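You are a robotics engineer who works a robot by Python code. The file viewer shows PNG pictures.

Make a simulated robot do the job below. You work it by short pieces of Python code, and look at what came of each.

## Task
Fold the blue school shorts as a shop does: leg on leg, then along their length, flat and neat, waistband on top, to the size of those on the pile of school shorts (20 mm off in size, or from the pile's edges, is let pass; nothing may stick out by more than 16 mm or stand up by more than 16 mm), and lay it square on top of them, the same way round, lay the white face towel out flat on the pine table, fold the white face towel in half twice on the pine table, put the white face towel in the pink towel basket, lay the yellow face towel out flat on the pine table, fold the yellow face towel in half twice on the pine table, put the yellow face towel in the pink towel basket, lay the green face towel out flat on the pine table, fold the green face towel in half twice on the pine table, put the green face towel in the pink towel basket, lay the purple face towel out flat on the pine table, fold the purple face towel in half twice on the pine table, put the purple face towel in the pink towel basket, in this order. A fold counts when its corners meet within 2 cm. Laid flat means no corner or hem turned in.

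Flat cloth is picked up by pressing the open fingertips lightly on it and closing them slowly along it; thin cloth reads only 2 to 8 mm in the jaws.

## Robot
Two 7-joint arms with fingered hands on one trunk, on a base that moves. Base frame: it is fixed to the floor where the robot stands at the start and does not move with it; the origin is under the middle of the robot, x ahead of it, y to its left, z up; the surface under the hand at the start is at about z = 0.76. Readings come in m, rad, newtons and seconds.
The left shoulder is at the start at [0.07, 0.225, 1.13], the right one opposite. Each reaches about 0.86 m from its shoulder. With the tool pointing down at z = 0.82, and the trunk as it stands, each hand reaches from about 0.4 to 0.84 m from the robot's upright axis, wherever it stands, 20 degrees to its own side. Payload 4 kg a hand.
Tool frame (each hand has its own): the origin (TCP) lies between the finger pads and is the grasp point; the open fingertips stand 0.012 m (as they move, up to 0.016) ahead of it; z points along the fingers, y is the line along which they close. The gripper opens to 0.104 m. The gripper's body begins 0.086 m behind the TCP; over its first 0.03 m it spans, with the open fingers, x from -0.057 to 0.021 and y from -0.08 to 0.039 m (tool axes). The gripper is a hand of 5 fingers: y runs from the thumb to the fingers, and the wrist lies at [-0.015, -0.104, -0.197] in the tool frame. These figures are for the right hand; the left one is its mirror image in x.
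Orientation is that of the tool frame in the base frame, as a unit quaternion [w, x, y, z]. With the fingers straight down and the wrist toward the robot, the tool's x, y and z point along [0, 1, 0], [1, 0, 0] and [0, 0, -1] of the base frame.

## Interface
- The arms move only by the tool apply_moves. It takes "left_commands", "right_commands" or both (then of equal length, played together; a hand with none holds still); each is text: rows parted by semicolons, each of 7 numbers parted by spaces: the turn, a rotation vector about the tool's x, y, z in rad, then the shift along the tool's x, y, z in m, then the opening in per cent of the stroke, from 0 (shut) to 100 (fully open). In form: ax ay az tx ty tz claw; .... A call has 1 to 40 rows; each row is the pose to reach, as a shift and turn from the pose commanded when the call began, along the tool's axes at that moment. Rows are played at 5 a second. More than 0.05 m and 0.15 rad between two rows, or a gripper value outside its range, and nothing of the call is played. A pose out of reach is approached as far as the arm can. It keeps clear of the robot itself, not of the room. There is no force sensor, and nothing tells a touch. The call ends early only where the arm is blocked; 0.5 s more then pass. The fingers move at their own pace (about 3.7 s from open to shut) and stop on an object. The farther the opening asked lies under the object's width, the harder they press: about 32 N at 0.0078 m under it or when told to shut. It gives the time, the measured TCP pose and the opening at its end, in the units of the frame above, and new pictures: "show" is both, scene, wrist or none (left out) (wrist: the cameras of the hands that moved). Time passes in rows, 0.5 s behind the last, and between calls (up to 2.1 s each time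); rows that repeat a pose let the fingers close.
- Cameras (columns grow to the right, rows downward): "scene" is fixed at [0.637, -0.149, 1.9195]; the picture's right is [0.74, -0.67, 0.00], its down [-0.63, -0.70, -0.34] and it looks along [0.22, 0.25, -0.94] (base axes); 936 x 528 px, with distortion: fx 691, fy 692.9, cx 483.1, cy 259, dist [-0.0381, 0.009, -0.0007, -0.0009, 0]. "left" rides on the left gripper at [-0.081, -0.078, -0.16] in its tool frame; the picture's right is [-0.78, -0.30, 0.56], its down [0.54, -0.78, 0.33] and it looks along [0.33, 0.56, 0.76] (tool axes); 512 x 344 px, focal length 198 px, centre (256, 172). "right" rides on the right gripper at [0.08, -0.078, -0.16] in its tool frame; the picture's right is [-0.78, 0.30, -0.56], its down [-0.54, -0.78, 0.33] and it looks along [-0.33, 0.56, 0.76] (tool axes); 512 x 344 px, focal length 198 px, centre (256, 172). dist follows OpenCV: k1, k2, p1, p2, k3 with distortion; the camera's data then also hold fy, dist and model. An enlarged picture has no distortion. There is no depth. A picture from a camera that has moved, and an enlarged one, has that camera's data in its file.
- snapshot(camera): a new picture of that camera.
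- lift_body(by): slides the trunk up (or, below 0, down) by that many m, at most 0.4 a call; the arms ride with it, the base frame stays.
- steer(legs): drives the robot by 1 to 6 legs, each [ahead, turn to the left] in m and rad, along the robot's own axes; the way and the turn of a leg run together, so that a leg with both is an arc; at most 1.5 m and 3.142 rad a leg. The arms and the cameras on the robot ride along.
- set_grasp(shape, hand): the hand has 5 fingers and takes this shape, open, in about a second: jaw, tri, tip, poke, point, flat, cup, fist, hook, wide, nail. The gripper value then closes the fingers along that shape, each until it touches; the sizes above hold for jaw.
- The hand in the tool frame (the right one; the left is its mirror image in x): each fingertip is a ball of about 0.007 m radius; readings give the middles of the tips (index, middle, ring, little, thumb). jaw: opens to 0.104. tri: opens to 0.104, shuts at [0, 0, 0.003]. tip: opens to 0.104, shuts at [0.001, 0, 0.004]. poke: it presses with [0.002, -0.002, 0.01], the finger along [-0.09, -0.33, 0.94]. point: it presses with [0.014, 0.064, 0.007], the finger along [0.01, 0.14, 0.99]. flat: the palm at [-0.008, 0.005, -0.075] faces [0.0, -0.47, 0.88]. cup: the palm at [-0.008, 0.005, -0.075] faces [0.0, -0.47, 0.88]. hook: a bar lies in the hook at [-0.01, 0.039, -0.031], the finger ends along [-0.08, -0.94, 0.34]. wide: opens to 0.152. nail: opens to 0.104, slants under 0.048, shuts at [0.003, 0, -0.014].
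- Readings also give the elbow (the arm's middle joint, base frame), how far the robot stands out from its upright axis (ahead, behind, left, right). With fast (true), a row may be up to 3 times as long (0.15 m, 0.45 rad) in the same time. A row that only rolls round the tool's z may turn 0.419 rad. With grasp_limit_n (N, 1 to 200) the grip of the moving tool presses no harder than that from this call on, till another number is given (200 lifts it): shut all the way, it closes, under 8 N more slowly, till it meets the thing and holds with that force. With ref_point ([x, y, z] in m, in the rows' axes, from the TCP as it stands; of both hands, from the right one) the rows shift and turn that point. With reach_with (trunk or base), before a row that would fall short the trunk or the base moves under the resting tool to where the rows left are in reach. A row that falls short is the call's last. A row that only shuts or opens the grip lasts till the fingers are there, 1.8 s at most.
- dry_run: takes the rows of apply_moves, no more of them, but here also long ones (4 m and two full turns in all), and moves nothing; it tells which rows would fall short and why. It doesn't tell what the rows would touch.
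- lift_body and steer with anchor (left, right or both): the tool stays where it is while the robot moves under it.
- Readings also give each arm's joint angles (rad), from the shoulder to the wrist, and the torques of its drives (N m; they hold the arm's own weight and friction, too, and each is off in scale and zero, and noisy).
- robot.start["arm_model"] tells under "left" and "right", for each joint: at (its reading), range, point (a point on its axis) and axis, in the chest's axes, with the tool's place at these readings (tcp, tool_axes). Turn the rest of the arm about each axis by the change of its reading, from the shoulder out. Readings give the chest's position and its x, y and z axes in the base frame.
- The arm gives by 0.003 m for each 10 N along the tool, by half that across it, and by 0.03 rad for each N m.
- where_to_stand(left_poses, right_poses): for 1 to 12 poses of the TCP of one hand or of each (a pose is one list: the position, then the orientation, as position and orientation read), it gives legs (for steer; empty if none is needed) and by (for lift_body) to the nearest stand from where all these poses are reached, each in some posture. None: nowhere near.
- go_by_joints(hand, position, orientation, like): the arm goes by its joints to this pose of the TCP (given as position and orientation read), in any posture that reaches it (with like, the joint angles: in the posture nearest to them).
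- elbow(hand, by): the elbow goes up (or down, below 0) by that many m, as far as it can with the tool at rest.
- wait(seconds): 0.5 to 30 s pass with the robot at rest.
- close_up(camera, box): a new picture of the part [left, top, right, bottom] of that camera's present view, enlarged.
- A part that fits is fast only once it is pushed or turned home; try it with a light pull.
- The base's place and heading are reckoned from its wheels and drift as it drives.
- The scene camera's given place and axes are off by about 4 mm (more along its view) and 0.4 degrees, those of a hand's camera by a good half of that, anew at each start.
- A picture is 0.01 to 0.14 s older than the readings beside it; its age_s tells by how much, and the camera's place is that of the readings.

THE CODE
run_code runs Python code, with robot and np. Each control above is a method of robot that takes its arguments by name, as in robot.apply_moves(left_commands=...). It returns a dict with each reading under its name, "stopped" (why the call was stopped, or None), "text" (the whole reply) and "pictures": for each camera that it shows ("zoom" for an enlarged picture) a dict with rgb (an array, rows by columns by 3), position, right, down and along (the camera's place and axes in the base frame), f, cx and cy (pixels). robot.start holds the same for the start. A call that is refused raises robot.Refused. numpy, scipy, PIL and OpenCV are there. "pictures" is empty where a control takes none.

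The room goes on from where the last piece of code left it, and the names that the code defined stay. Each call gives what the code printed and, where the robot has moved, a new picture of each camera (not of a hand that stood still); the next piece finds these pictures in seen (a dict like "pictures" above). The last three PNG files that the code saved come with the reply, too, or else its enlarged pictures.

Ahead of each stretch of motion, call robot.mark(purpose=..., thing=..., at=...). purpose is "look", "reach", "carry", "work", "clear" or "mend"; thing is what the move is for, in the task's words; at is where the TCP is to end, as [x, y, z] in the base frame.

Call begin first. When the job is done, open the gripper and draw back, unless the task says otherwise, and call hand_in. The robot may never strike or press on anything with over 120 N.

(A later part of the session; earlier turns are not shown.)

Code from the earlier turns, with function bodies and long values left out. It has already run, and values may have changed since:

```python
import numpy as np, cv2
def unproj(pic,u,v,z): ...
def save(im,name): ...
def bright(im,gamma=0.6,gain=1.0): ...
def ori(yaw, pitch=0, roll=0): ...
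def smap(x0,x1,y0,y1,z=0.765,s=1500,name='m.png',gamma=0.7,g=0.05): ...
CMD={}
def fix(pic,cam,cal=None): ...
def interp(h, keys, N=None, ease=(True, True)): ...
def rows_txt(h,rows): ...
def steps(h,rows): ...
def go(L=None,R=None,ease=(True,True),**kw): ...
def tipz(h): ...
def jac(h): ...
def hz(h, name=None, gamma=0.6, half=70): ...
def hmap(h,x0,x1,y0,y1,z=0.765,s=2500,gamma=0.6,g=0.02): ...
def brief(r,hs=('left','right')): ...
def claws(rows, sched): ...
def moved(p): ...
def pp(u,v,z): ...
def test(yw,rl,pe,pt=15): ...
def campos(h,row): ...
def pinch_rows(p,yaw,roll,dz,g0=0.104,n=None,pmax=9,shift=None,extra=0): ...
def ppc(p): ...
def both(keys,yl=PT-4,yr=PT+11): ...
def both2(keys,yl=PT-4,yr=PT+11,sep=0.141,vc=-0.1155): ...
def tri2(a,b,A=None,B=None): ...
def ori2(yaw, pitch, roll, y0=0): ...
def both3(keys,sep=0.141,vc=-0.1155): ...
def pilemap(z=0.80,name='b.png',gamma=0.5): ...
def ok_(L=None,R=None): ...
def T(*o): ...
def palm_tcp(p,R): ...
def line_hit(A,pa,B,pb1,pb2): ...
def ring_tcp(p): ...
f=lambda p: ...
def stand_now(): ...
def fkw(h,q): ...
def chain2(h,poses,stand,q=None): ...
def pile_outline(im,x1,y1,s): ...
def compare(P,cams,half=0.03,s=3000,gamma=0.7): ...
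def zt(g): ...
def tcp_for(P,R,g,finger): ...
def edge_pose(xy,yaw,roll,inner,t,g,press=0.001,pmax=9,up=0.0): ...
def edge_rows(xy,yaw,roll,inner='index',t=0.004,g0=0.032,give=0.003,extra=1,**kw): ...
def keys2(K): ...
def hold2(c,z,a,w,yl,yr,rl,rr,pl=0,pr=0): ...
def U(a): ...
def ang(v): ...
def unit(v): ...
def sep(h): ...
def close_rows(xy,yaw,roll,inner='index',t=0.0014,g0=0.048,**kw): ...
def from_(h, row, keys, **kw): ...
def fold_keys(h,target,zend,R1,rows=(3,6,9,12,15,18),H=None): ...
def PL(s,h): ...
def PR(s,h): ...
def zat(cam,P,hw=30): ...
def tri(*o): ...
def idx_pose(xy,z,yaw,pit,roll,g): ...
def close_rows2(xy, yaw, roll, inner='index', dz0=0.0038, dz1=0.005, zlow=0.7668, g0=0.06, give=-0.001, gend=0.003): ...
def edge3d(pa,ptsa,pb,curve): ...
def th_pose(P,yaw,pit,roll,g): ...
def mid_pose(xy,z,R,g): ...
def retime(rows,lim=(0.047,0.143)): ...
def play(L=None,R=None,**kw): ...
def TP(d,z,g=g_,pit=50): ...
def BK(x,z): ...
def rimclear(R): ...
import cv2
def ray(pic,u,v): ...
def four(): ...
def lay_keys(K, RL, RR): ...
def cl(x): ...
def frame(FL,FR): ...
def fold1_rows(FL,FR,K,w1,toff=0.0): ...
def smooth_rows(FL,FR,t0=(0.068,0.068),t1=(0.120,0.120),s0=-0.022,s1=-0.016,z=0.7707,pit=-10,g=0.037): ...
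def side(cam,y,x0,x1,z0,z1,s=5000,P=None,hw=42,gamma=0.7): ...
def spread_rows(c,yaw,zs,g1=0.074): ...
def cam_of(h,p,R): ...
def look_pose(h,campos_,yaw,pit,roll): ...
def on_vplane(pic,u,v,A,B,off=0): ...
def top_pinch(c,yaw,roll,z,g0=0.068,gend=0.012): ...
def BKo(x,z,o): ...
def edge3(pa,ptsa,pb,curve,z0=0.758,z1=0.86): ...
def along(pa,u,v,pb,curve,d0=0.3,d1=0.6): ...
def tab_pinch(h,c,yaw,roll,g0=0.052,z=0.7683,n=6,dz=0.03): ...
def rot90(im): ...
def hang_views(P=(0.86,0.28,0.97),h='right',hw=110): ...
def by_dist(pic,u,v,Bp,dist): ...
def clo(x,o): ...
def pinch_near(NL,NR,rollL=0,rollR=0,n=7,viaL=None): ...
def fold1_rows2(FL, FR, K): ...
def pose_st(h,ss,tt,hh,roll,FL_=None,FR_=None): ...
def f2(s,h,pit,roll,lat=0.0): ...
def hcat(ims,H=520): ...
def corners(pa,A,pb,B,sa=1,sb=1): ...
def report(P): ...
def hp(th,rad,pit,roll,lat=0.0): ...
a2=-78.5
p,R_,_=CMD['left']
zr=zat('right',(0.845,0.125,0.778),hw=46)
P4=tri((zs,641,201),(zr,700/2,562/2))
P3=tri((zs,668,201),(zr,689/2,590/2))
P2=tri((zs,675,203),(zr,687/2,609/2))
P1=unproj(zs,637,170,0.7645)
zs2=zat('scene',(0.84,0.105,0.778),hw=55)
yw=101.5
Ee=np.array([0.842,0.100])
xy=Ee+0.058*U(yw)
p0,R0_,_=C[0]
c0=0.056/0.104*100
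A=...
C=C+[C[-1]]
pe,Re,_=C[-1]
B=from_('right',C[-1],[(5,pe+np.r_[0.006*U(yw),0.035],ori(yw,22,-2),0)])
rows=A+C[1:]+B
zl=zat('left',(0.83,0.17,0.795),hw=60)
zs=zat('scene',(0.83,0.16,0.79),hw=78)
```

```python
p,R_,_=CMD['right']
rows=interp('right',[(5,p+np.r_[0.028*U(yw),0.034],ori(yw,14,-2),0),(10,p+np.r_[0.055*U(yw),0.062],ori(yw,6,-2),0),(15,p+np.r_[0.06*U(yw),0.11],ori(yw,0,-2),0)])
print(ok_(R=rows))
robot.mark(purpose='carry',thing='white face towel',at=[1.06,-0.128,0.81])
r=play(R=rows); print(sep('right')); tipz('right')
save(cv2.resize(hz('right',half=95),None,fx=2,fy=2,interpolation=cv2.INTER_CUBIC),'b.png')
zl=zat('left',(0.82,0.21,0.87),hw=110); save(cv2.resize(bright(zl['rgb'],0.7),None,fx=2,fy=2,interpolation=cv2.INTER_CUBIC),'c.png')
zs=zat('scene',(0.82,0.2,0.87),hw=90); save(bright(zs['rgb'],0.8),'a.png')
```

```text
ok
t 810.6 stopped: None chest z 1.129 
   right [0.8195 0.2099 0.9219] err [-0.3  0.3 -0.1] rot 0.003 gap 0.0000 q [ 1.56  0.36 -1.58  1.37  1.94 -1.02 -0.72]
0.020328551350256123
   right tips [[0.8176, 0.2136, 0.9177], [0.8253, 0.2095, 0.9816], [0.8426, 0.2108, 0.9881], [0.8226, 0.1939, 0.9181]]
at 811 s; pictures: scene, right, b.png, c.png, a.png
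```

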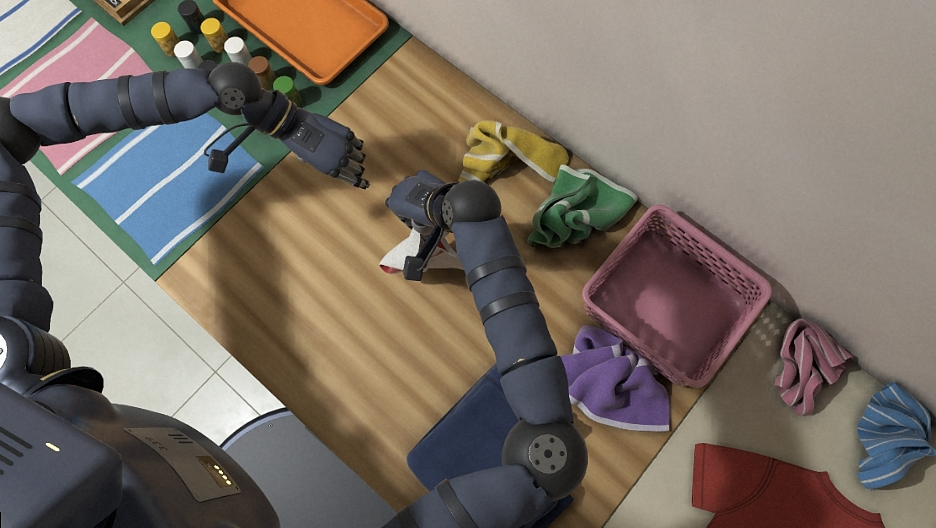

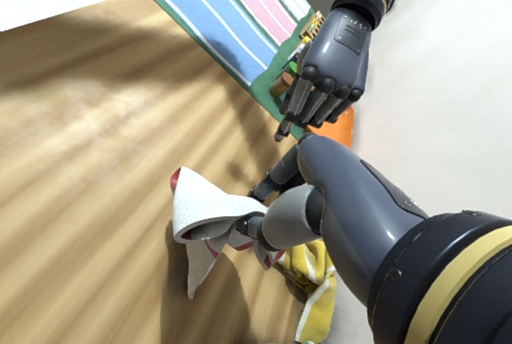

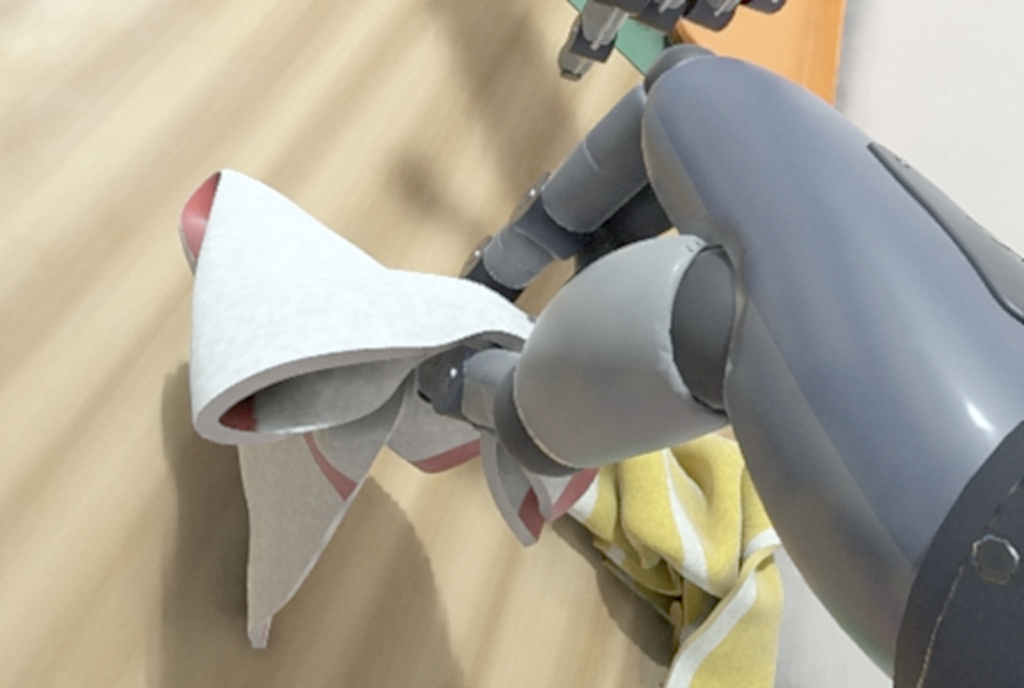

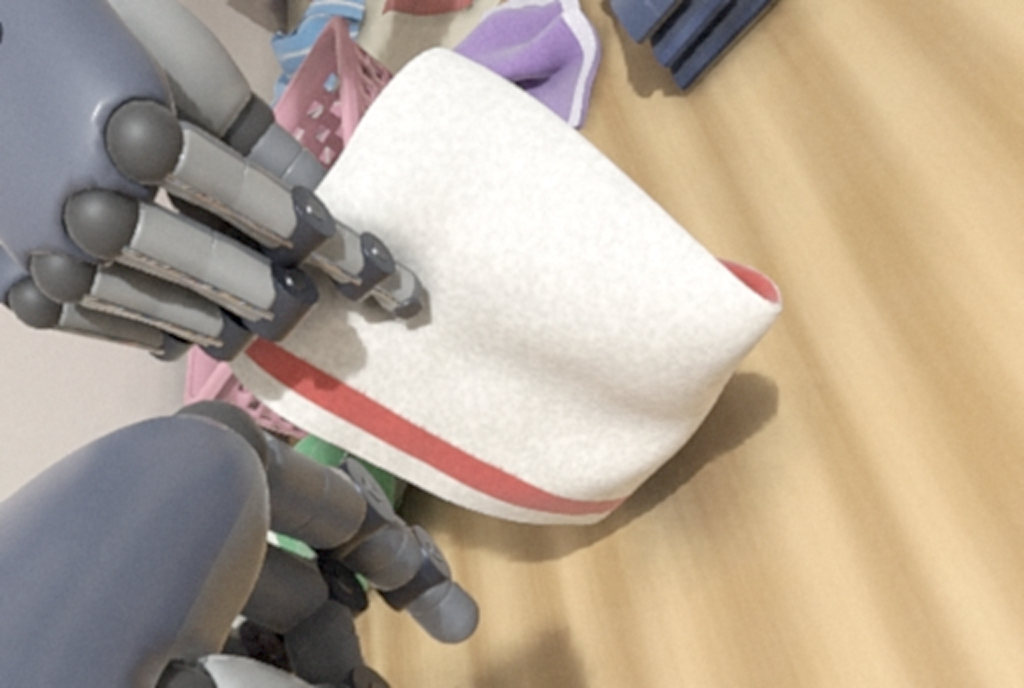

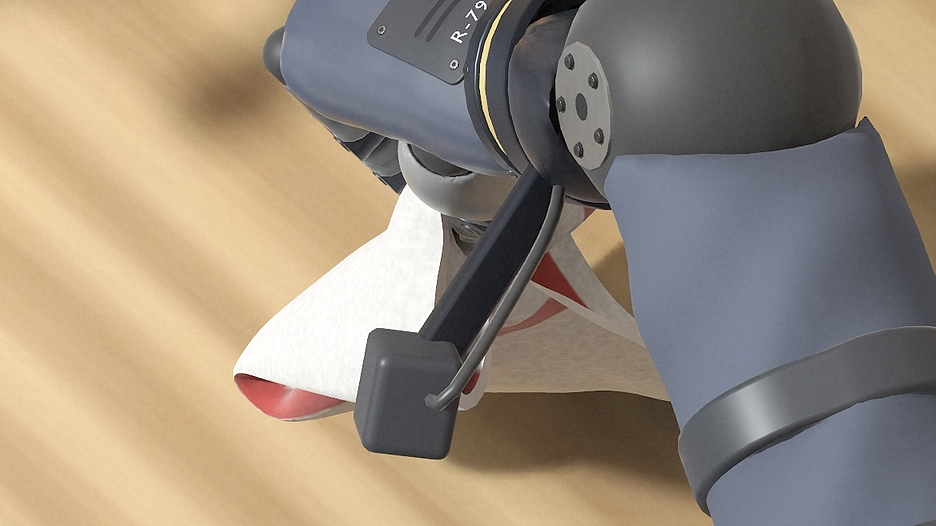

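```python
pq=np.array([0.8317,0.1508,0.812])
rows=interp('right',[(5,pq+np.r_[0.055*U(yw),0.062],ori(yw,6,-2),0),(10,pq+np.r_[0.028*U(yw),0.034],ori(yw,14,-2),0),(15,pq,ori(yw,22,-2),0)])
robot.mark(purpose='mend',thing='white face towel',at=[float(v) for v in pq])
r=play(R=rows); print(sep('right')); tipz('right')
save(cv2.resize(hz('right',half=95),None,fx=2,fy=2,interpolation=cv2.INTER_CUBIC),'b.png')
zl=zat('left',(0.83,0.17,0.795),hw=75); save(cv2.resize(bright(zl['rgb'],0.7),None,fx=2,fy=2,interpolation=cv2.INTER_CUBIC),'c.png')
zs=zat('scene',(0.83,0.16,0.79),hw=90); save(bright(zs['rgb'],0.8),'a.png')
```

```text
t 814.3 stopped: None chest z 1.1292 
   right [0.8311 0.1508 0.812 ] err [-0.6  0.   0. ] rot 0.007 gap 0.0000 q [ 1.12  0.57 -1.37  1.31  2.2  -0.9  -1.33]
0.019885170353808893
   right tips [[0.8295, 0.1568, 0.8099], [0.841, 0.1288, 0.8669], [0.8587, 0.1281, 0.8723], [0.8347, 0.1386, 0.8039]]
at 814 s; pictures: scene, right, b.png, c.png, a.png
```

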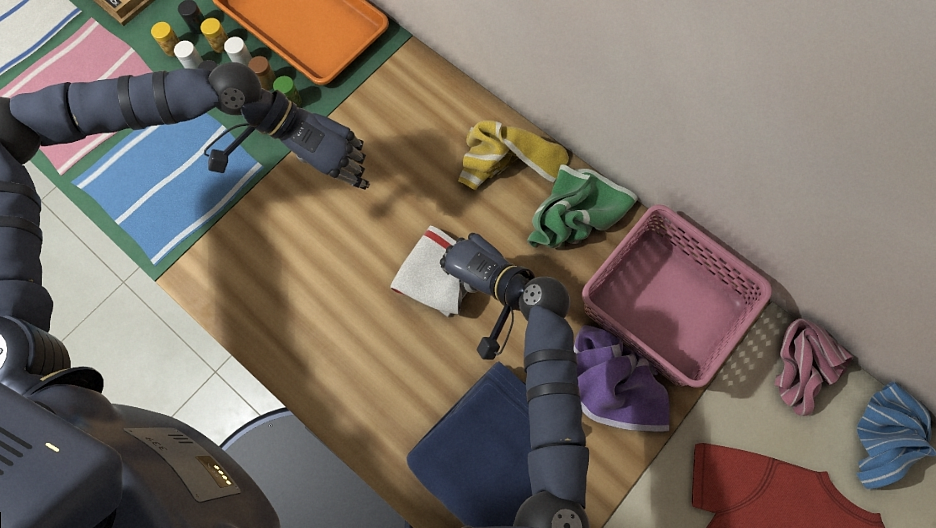

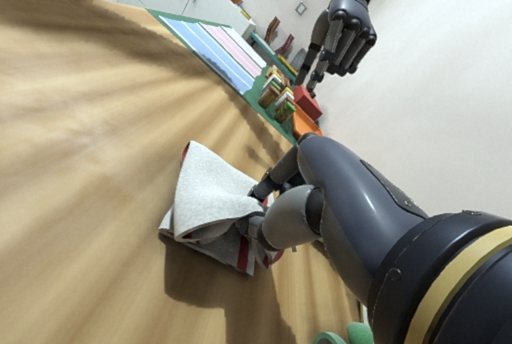

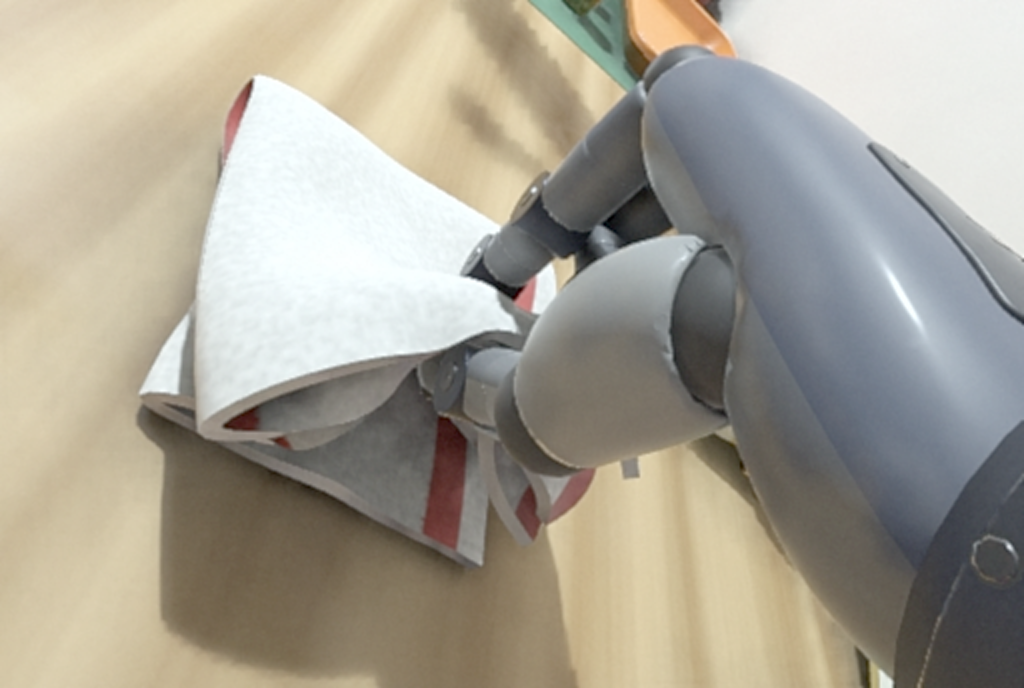

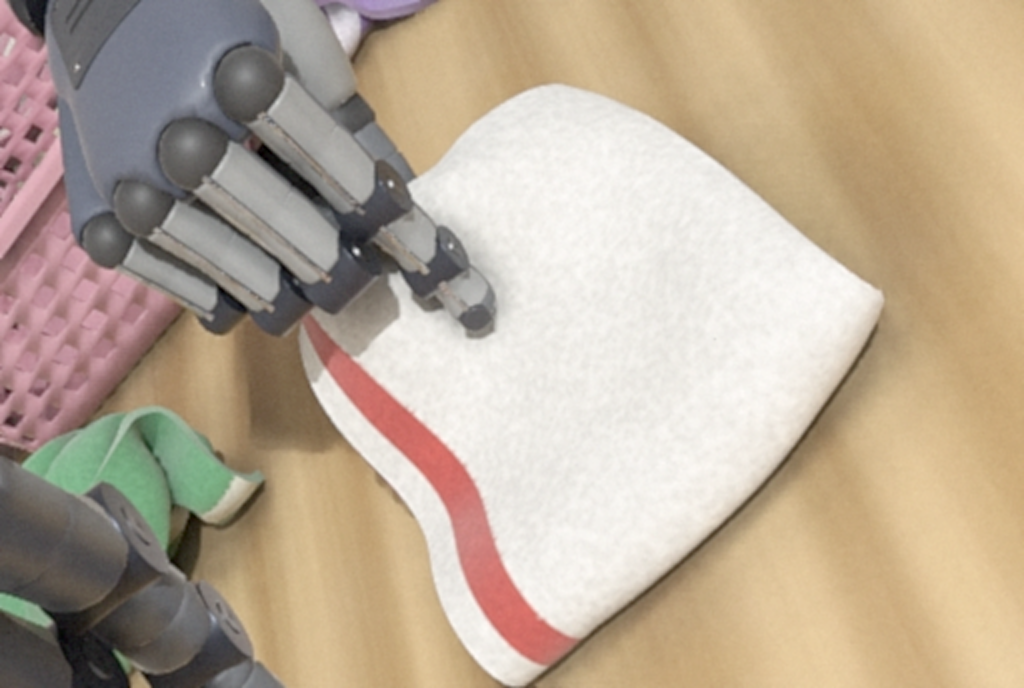

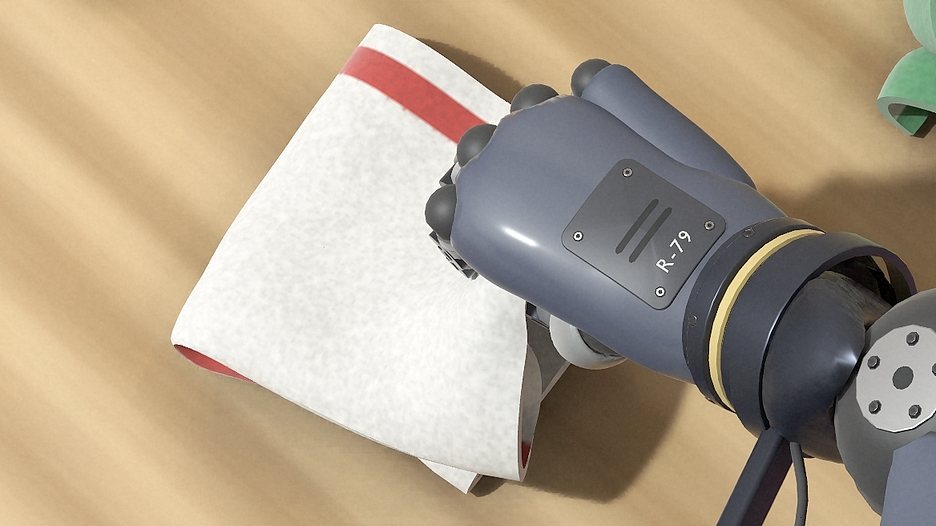

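```python
save(hmap('right',0.72,0.92,0.06,0.26,z=0.765,s=4000),'b.png')
save(hmap('left',0.72,0.92,0.08,0.28,z=0.768,s=4000),'c.png')
smap(0.70,0.94,0.06,0.30,z=0.768,s=3500,name='a.png',g=0.02)
```

```text
map: x=0.940-row/3500  y=0.300-col/3500
at 814 s; pictures: b.png, c.png, a.png
```

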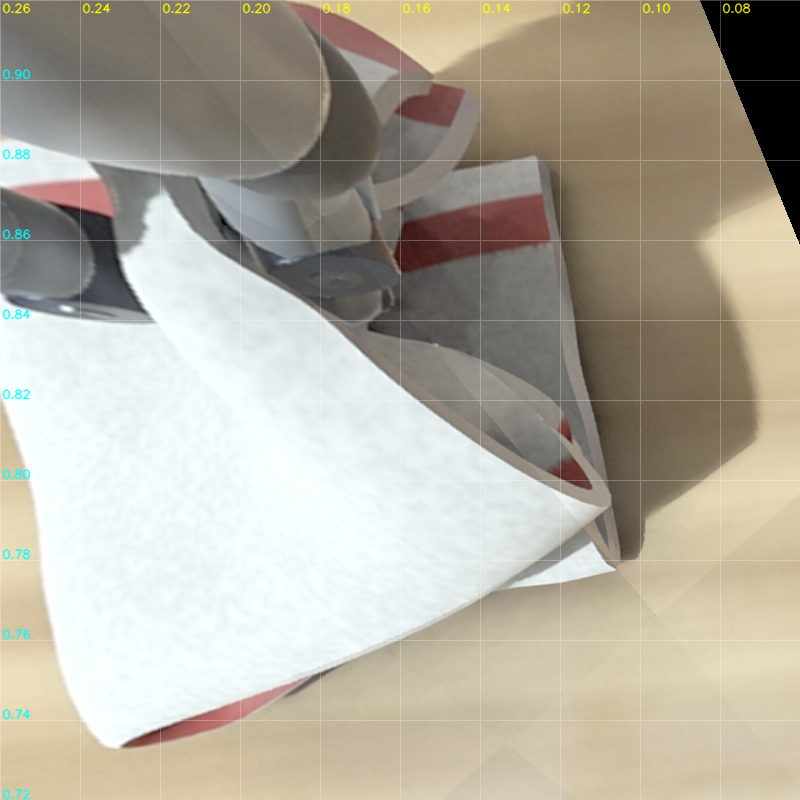

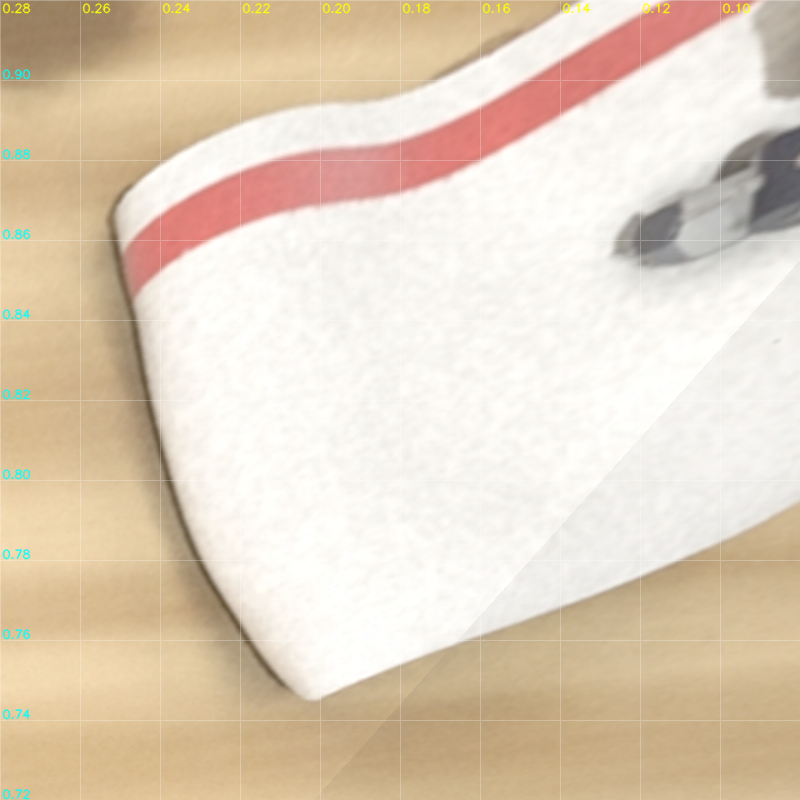

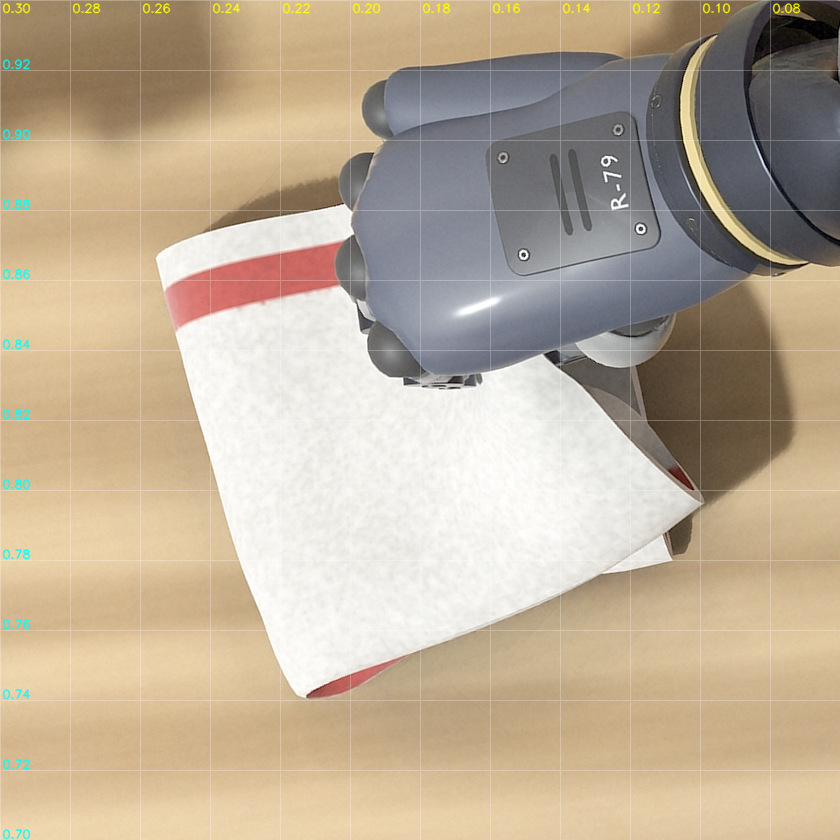

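```python
rows=interp('right',[(5,(0.820,0.174,0.850),ori(100,14,2),0),(10,(0.785,0.172,0.848),ori(99,14,6),0),(16,(0.768,0.152,0.820),ori(99,20,4),0)])
print(ok_(R=rows))
robot.mark(purpose='mend',thing='white face towel',at=[float(v) for v in rows[-1][0]])
r=play(R=rows); print(sep('right')); tipz('right')
save(cv2.resize(hz('right',half=95),None,fx=2,fy=2,interpolation=cv2.INTER_CUBIC),'c.png')
save(hmap('right',0.68,0.88,0.06,0.26,z=0.765,s=4000),'b.png')
smap(0.66,0.90,0.06,0.30,z=0.768,s=3500,name='a.png',g=0.02)
```

```text
ok
t 817.8 stopped: None chest z 1.1288 
   right [0.7676 0.152  0.8196] err [-0.4  0.  -0.4] rot 0.003 gap 0.0000 q [ 1.14  0.67 -1.45  1.58  2.11 -0.77 -1.05]
0.019885170353808893
   right tips [[0.766, 0.158, 0.8174], [0.7822, 0.1321, 0.8743], [0.8003, 0.1308, 0.8778], [0.7698, 0.1393, 0.8118]]
map: x=0.900-row/3500  y=0.300-col/3500
at 818 s; pictures: scene, right, c.png, b.png, a.png
```

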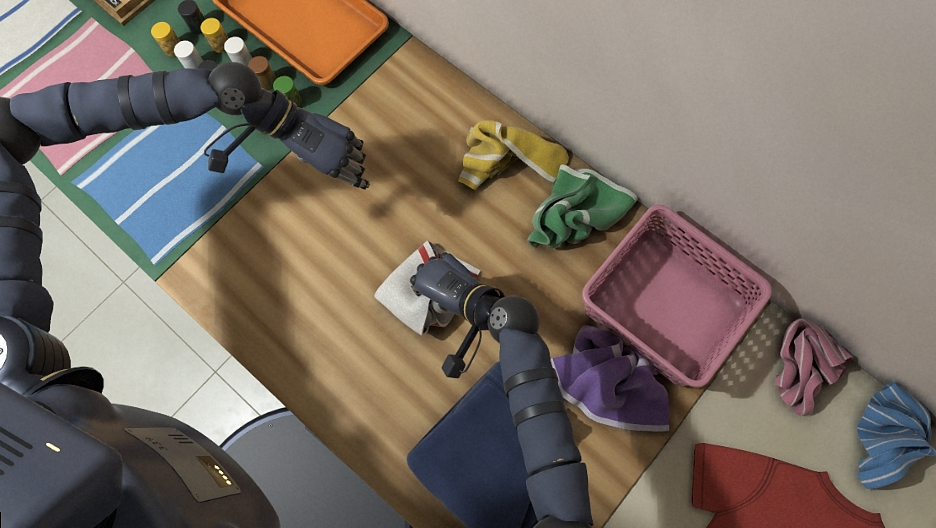

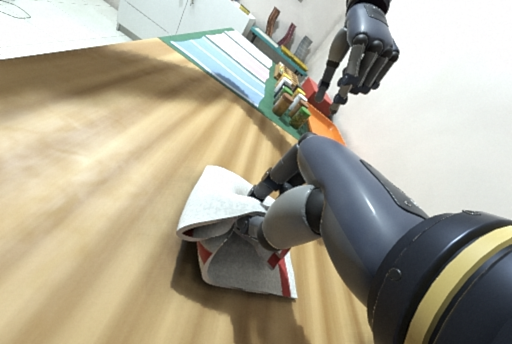

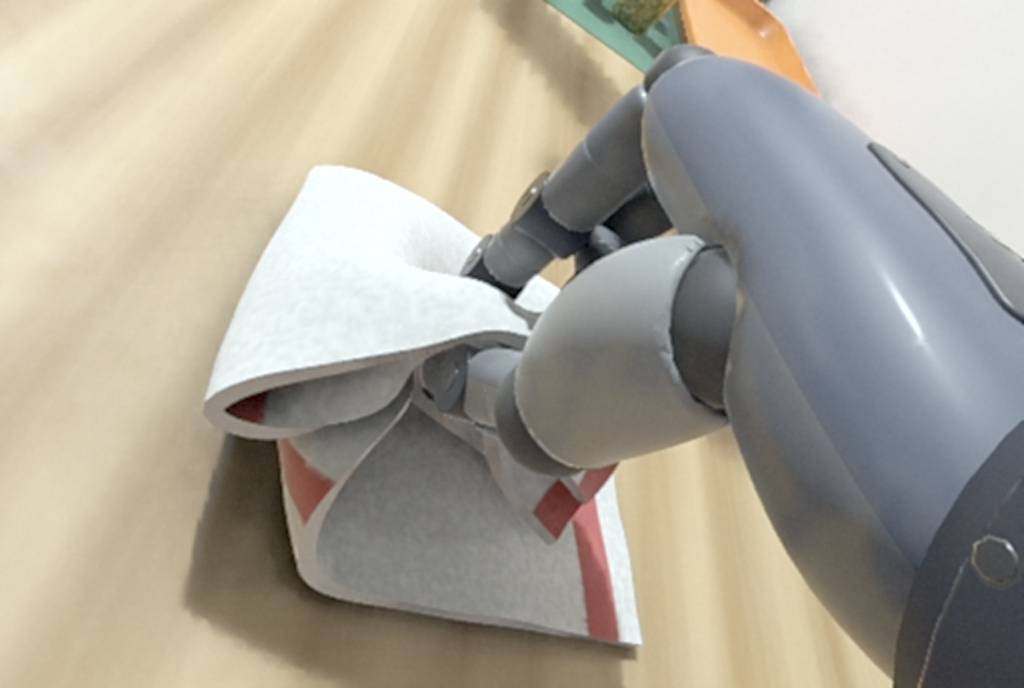

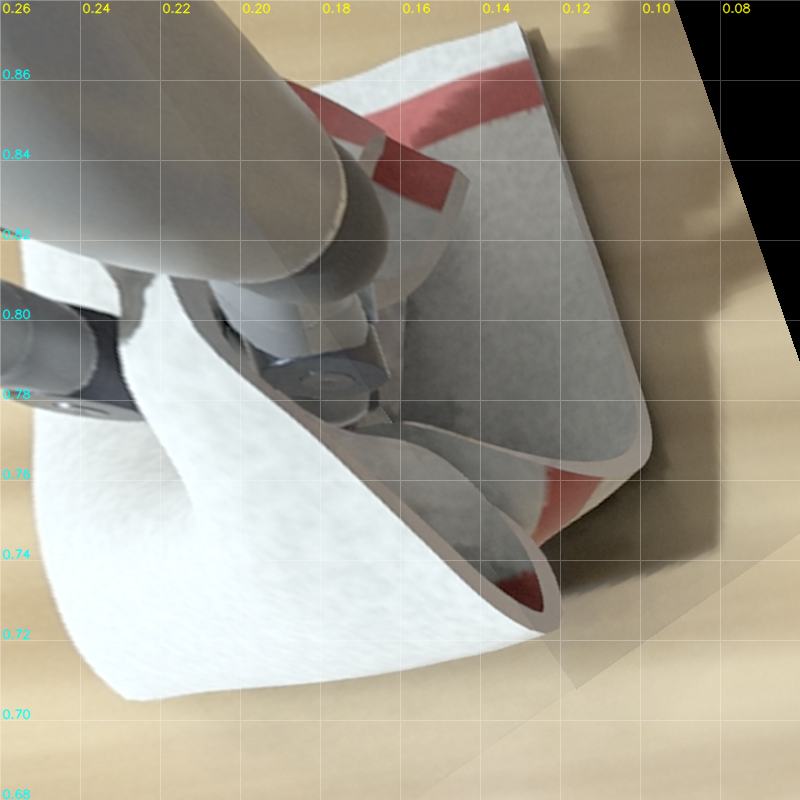

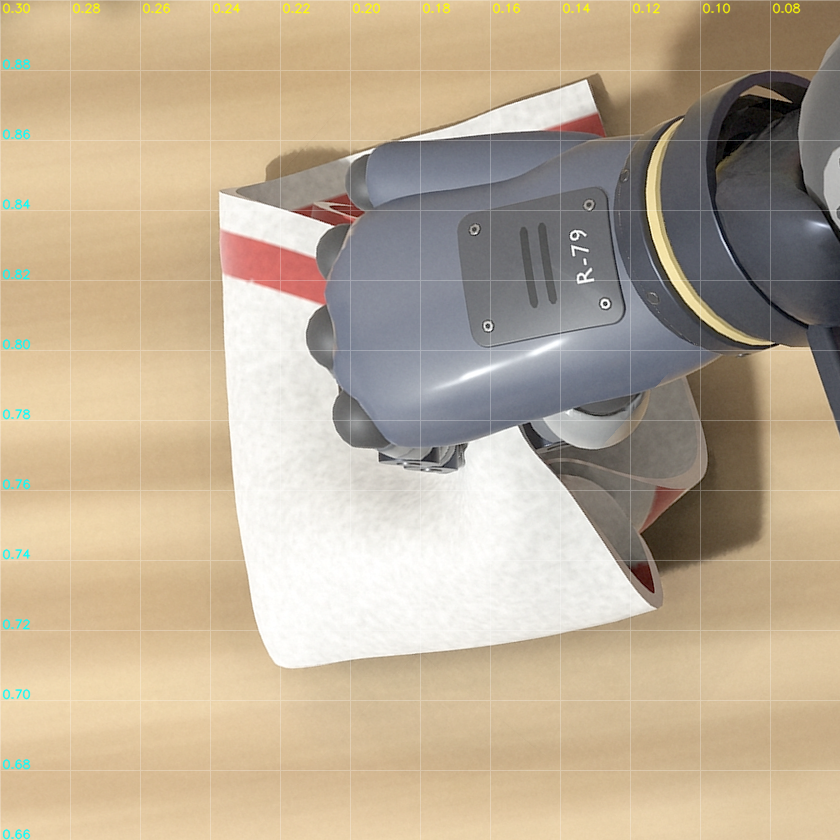

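```python
rows=interp('right',[(5,(0.770,0.140,0.807),ori(102,24,6),0),(13,(0.797,0.149,0.810),ori(107,22,0),0)])
print(ok_(R=rows))
r=play(R=rows); print(sep('right')); tipz('right')
save(cv2.resize(hz('right',half=95),None,fx=2,fy=2,interpolation=cv2.INTER_CUBIC),'c.png')
save(hmap('right',0.70,0.90,0.06,0.26,z=0.765,s=4000),'b.png')
smap(0.66,0.90,0.06,0.30,z=0.768,s=3500,name='a.png',g=0.02)
```

```text
ok
t 820.6 stopped: None chest z 1.1287 
   right [0.7961 0.1494 0.8097] err [-0.9  0.4 -0.3] rot 0.004 gap 0.0000 q [ 1.11  0.58 -1.38  1.36  2.22 -0.96 -1.35]
0.02022795095900719
   right tips [[0.7938, 0.1552, 0.8077], [0.8104, 0.1289, 0.8642], [0.8283, 0.1299, 0.8688], [0.8001, 0.1373, 0.8007]]
map: x=0.900-row/3500  y=0.300-col/3500
at 821 s; pictures: scene, right, c.png, b.png, a.png
```

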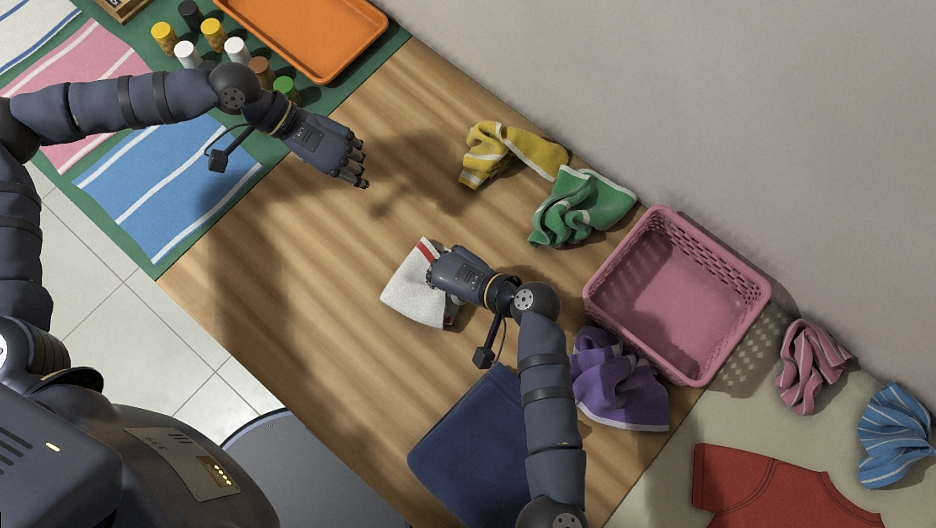

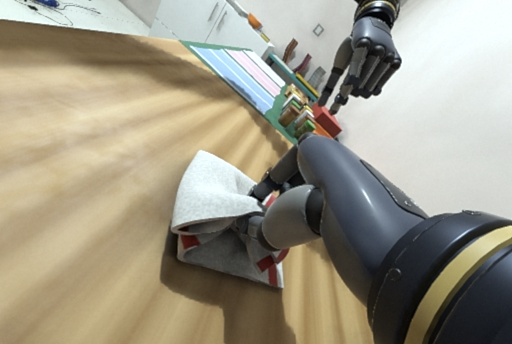

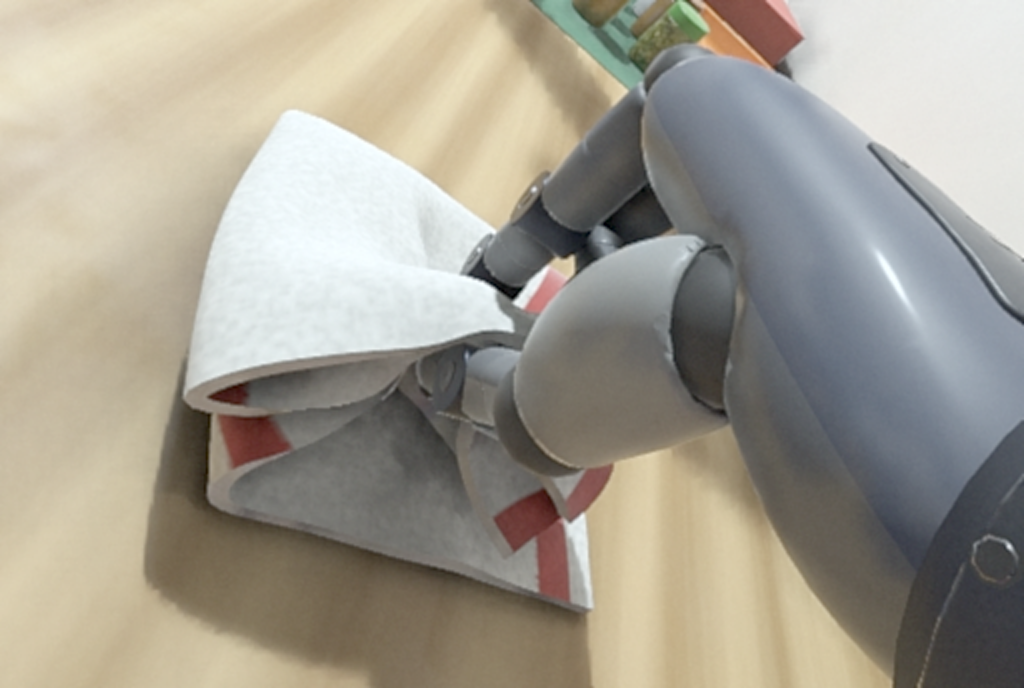

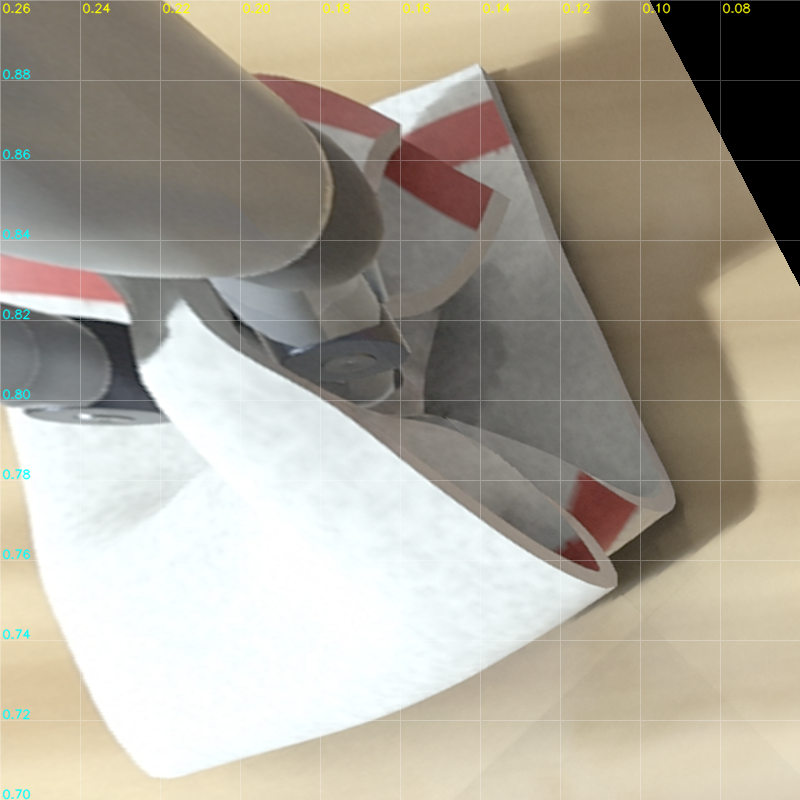

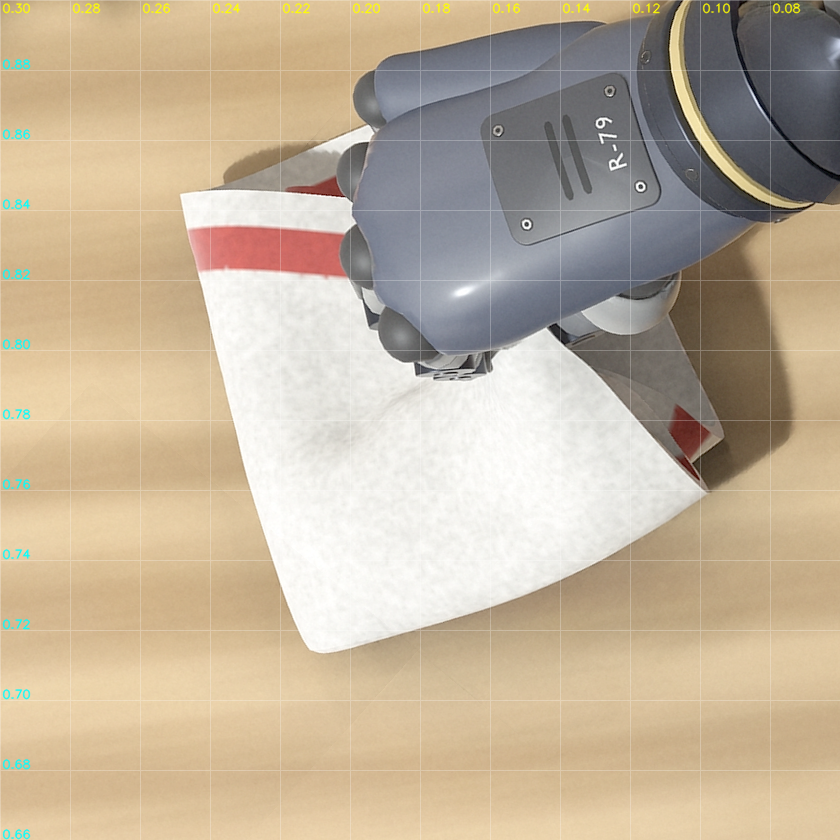

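```python
rows=interp('right',[(7,(0.811,0.160,0.809),ori(112,22,-3),0)])
print(ok_(R=rows))
r=play(R=rows); print(sep('right')); tipz('right')
save(cv2.resize(hz('right',half=95),None,fx=2,fy=2,interpolation=cv2.INTER_CUBIC),'c.png')
save(hmap('right',0.70,0.90,0.06,0.26,z=0.765,s=4000),'b.png')
smap(0.68,0.92,0.06,0.30,z=0.768,s=3500,name='a.png',g=0.02)
```

```text
ok
t 822.4 stopped: None chest z 1.1287 
   right [0.8103 0.1599 0.8086] err [-0.7 -0.1 -0.4] rot 0.004 gap 0.0000 q [ 1.12  0.5  -1.35  1.24  2.22 -1.06 -1.47]
0.02022795095900719
   right tips [[0.8076, 0.1655, 0.8066], [0.8237, 0.1395, 0.8634], [0.8412, 0.142, 0.8689], [0.8158, 0.1483, 0.7997]]
map: x=0.920-row/3500  y=0.300-col/3500
at 822 s; pictures: scene, right, c.png, b.png, a.png
```

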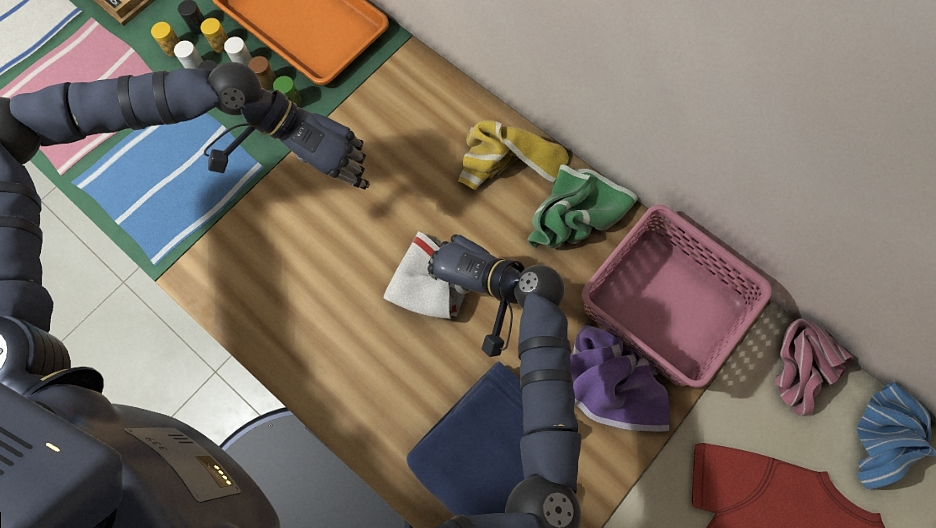

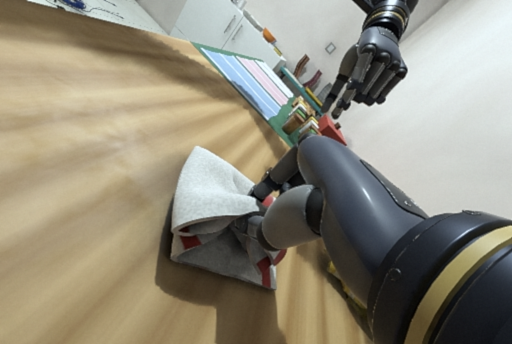

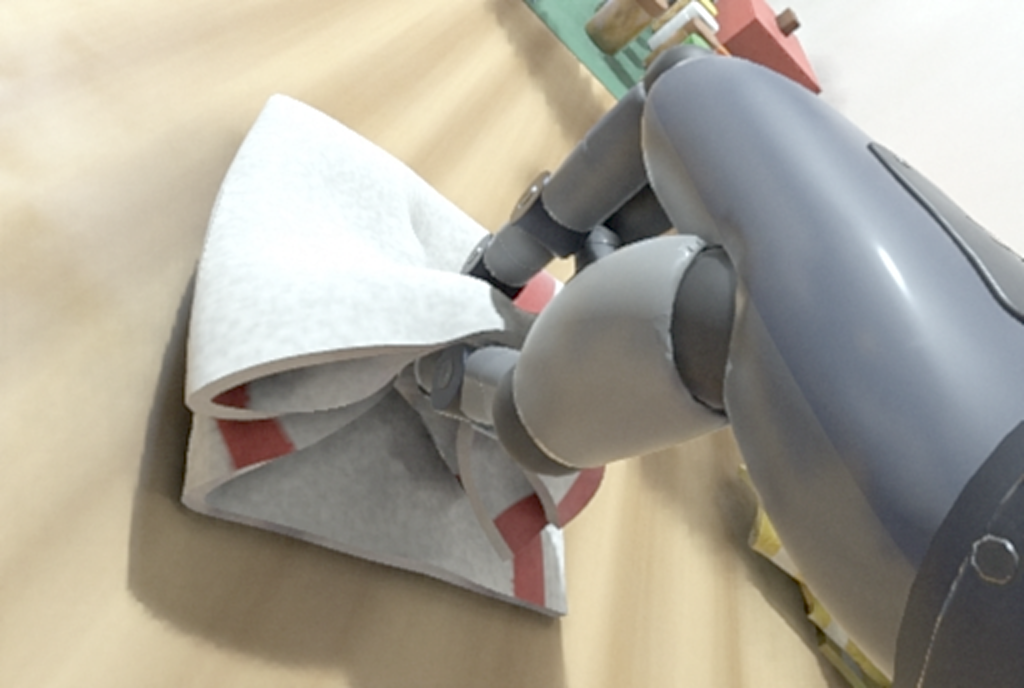

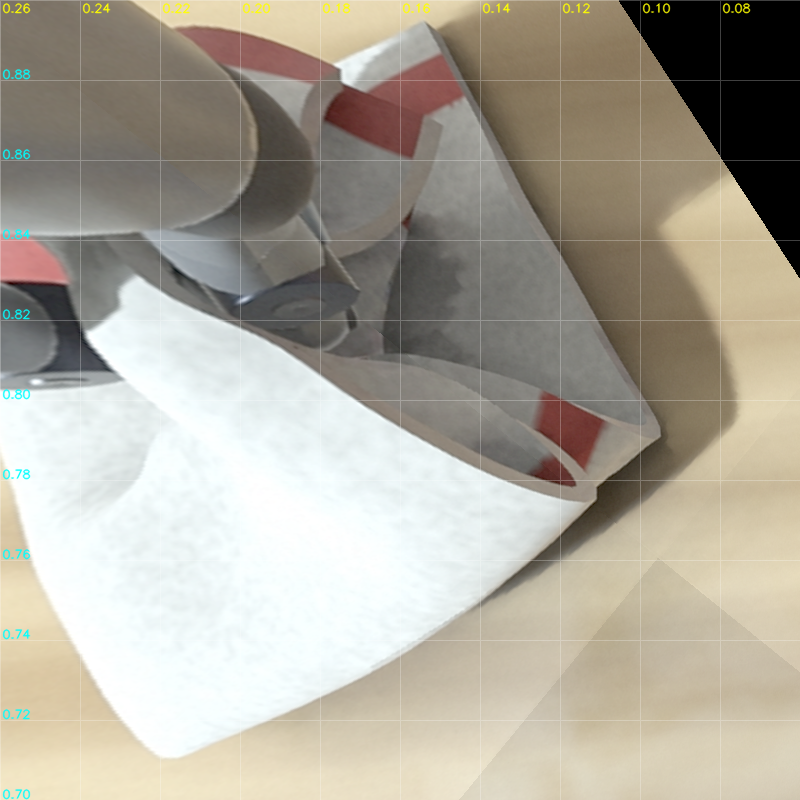

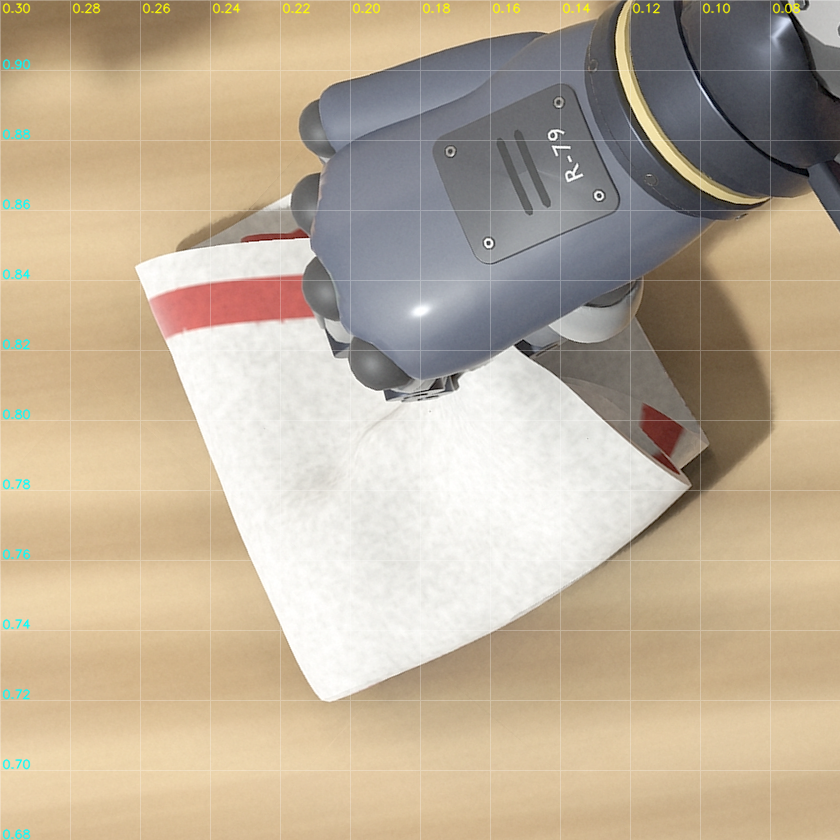

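```python
p,R_,_=CMD['right']
rows=claws(interp('right',[(3,p+[-0.006,-0.003,0.002],ori(112,18,0),0),(9,p+[-0.010,0.002,0.016],ori(112,12,0),14)]),{0:0,3:14})
L=interp('left',[(9,(0.78,0.47,0.93),ori(-70,10,12),50)])
print(ok_(L=L,R=rows))
r=play(L=L,R=rows); print(sep('right')); tipz('right')
save(cv2.resize(hz('right',half=95),None,fx=2,fy=2,interpolation=cv2.INTER_CUBIC),'c.png')
save(hmap('right',0.70,0.92,0.06,0.28,z=0.765,s=3600),'b.png')
```

```text
ok
t 824.7 stopped: None chest z 1.1284 
   left [0.7791 0.4696 0.9294] err [-0.9 -0.4 -0.6] rot 0.005 gap 0.0507 q [ 1.51  1.19 -1.56  1.57  2.24 -0.99 -1.32]
   right [0.8003 0.1624 0.825 ] err [-0.7  0.4 -0. ] rot 0.001 gap 0.0148 q [ 1.26  0.49 -1.48  1.34  2.11 -1.03 -1.23]
0.030703257156204127
   right tips [[0.7942, 0.1773, 0.8244], [0.8138, 0.1529, 0.8716], [0.8304, 0.1549, 0.8773], [0.8053, 0.1493, 0.8184]]
at 825 s; pictures: scene, right, left, c.png, b.png
```

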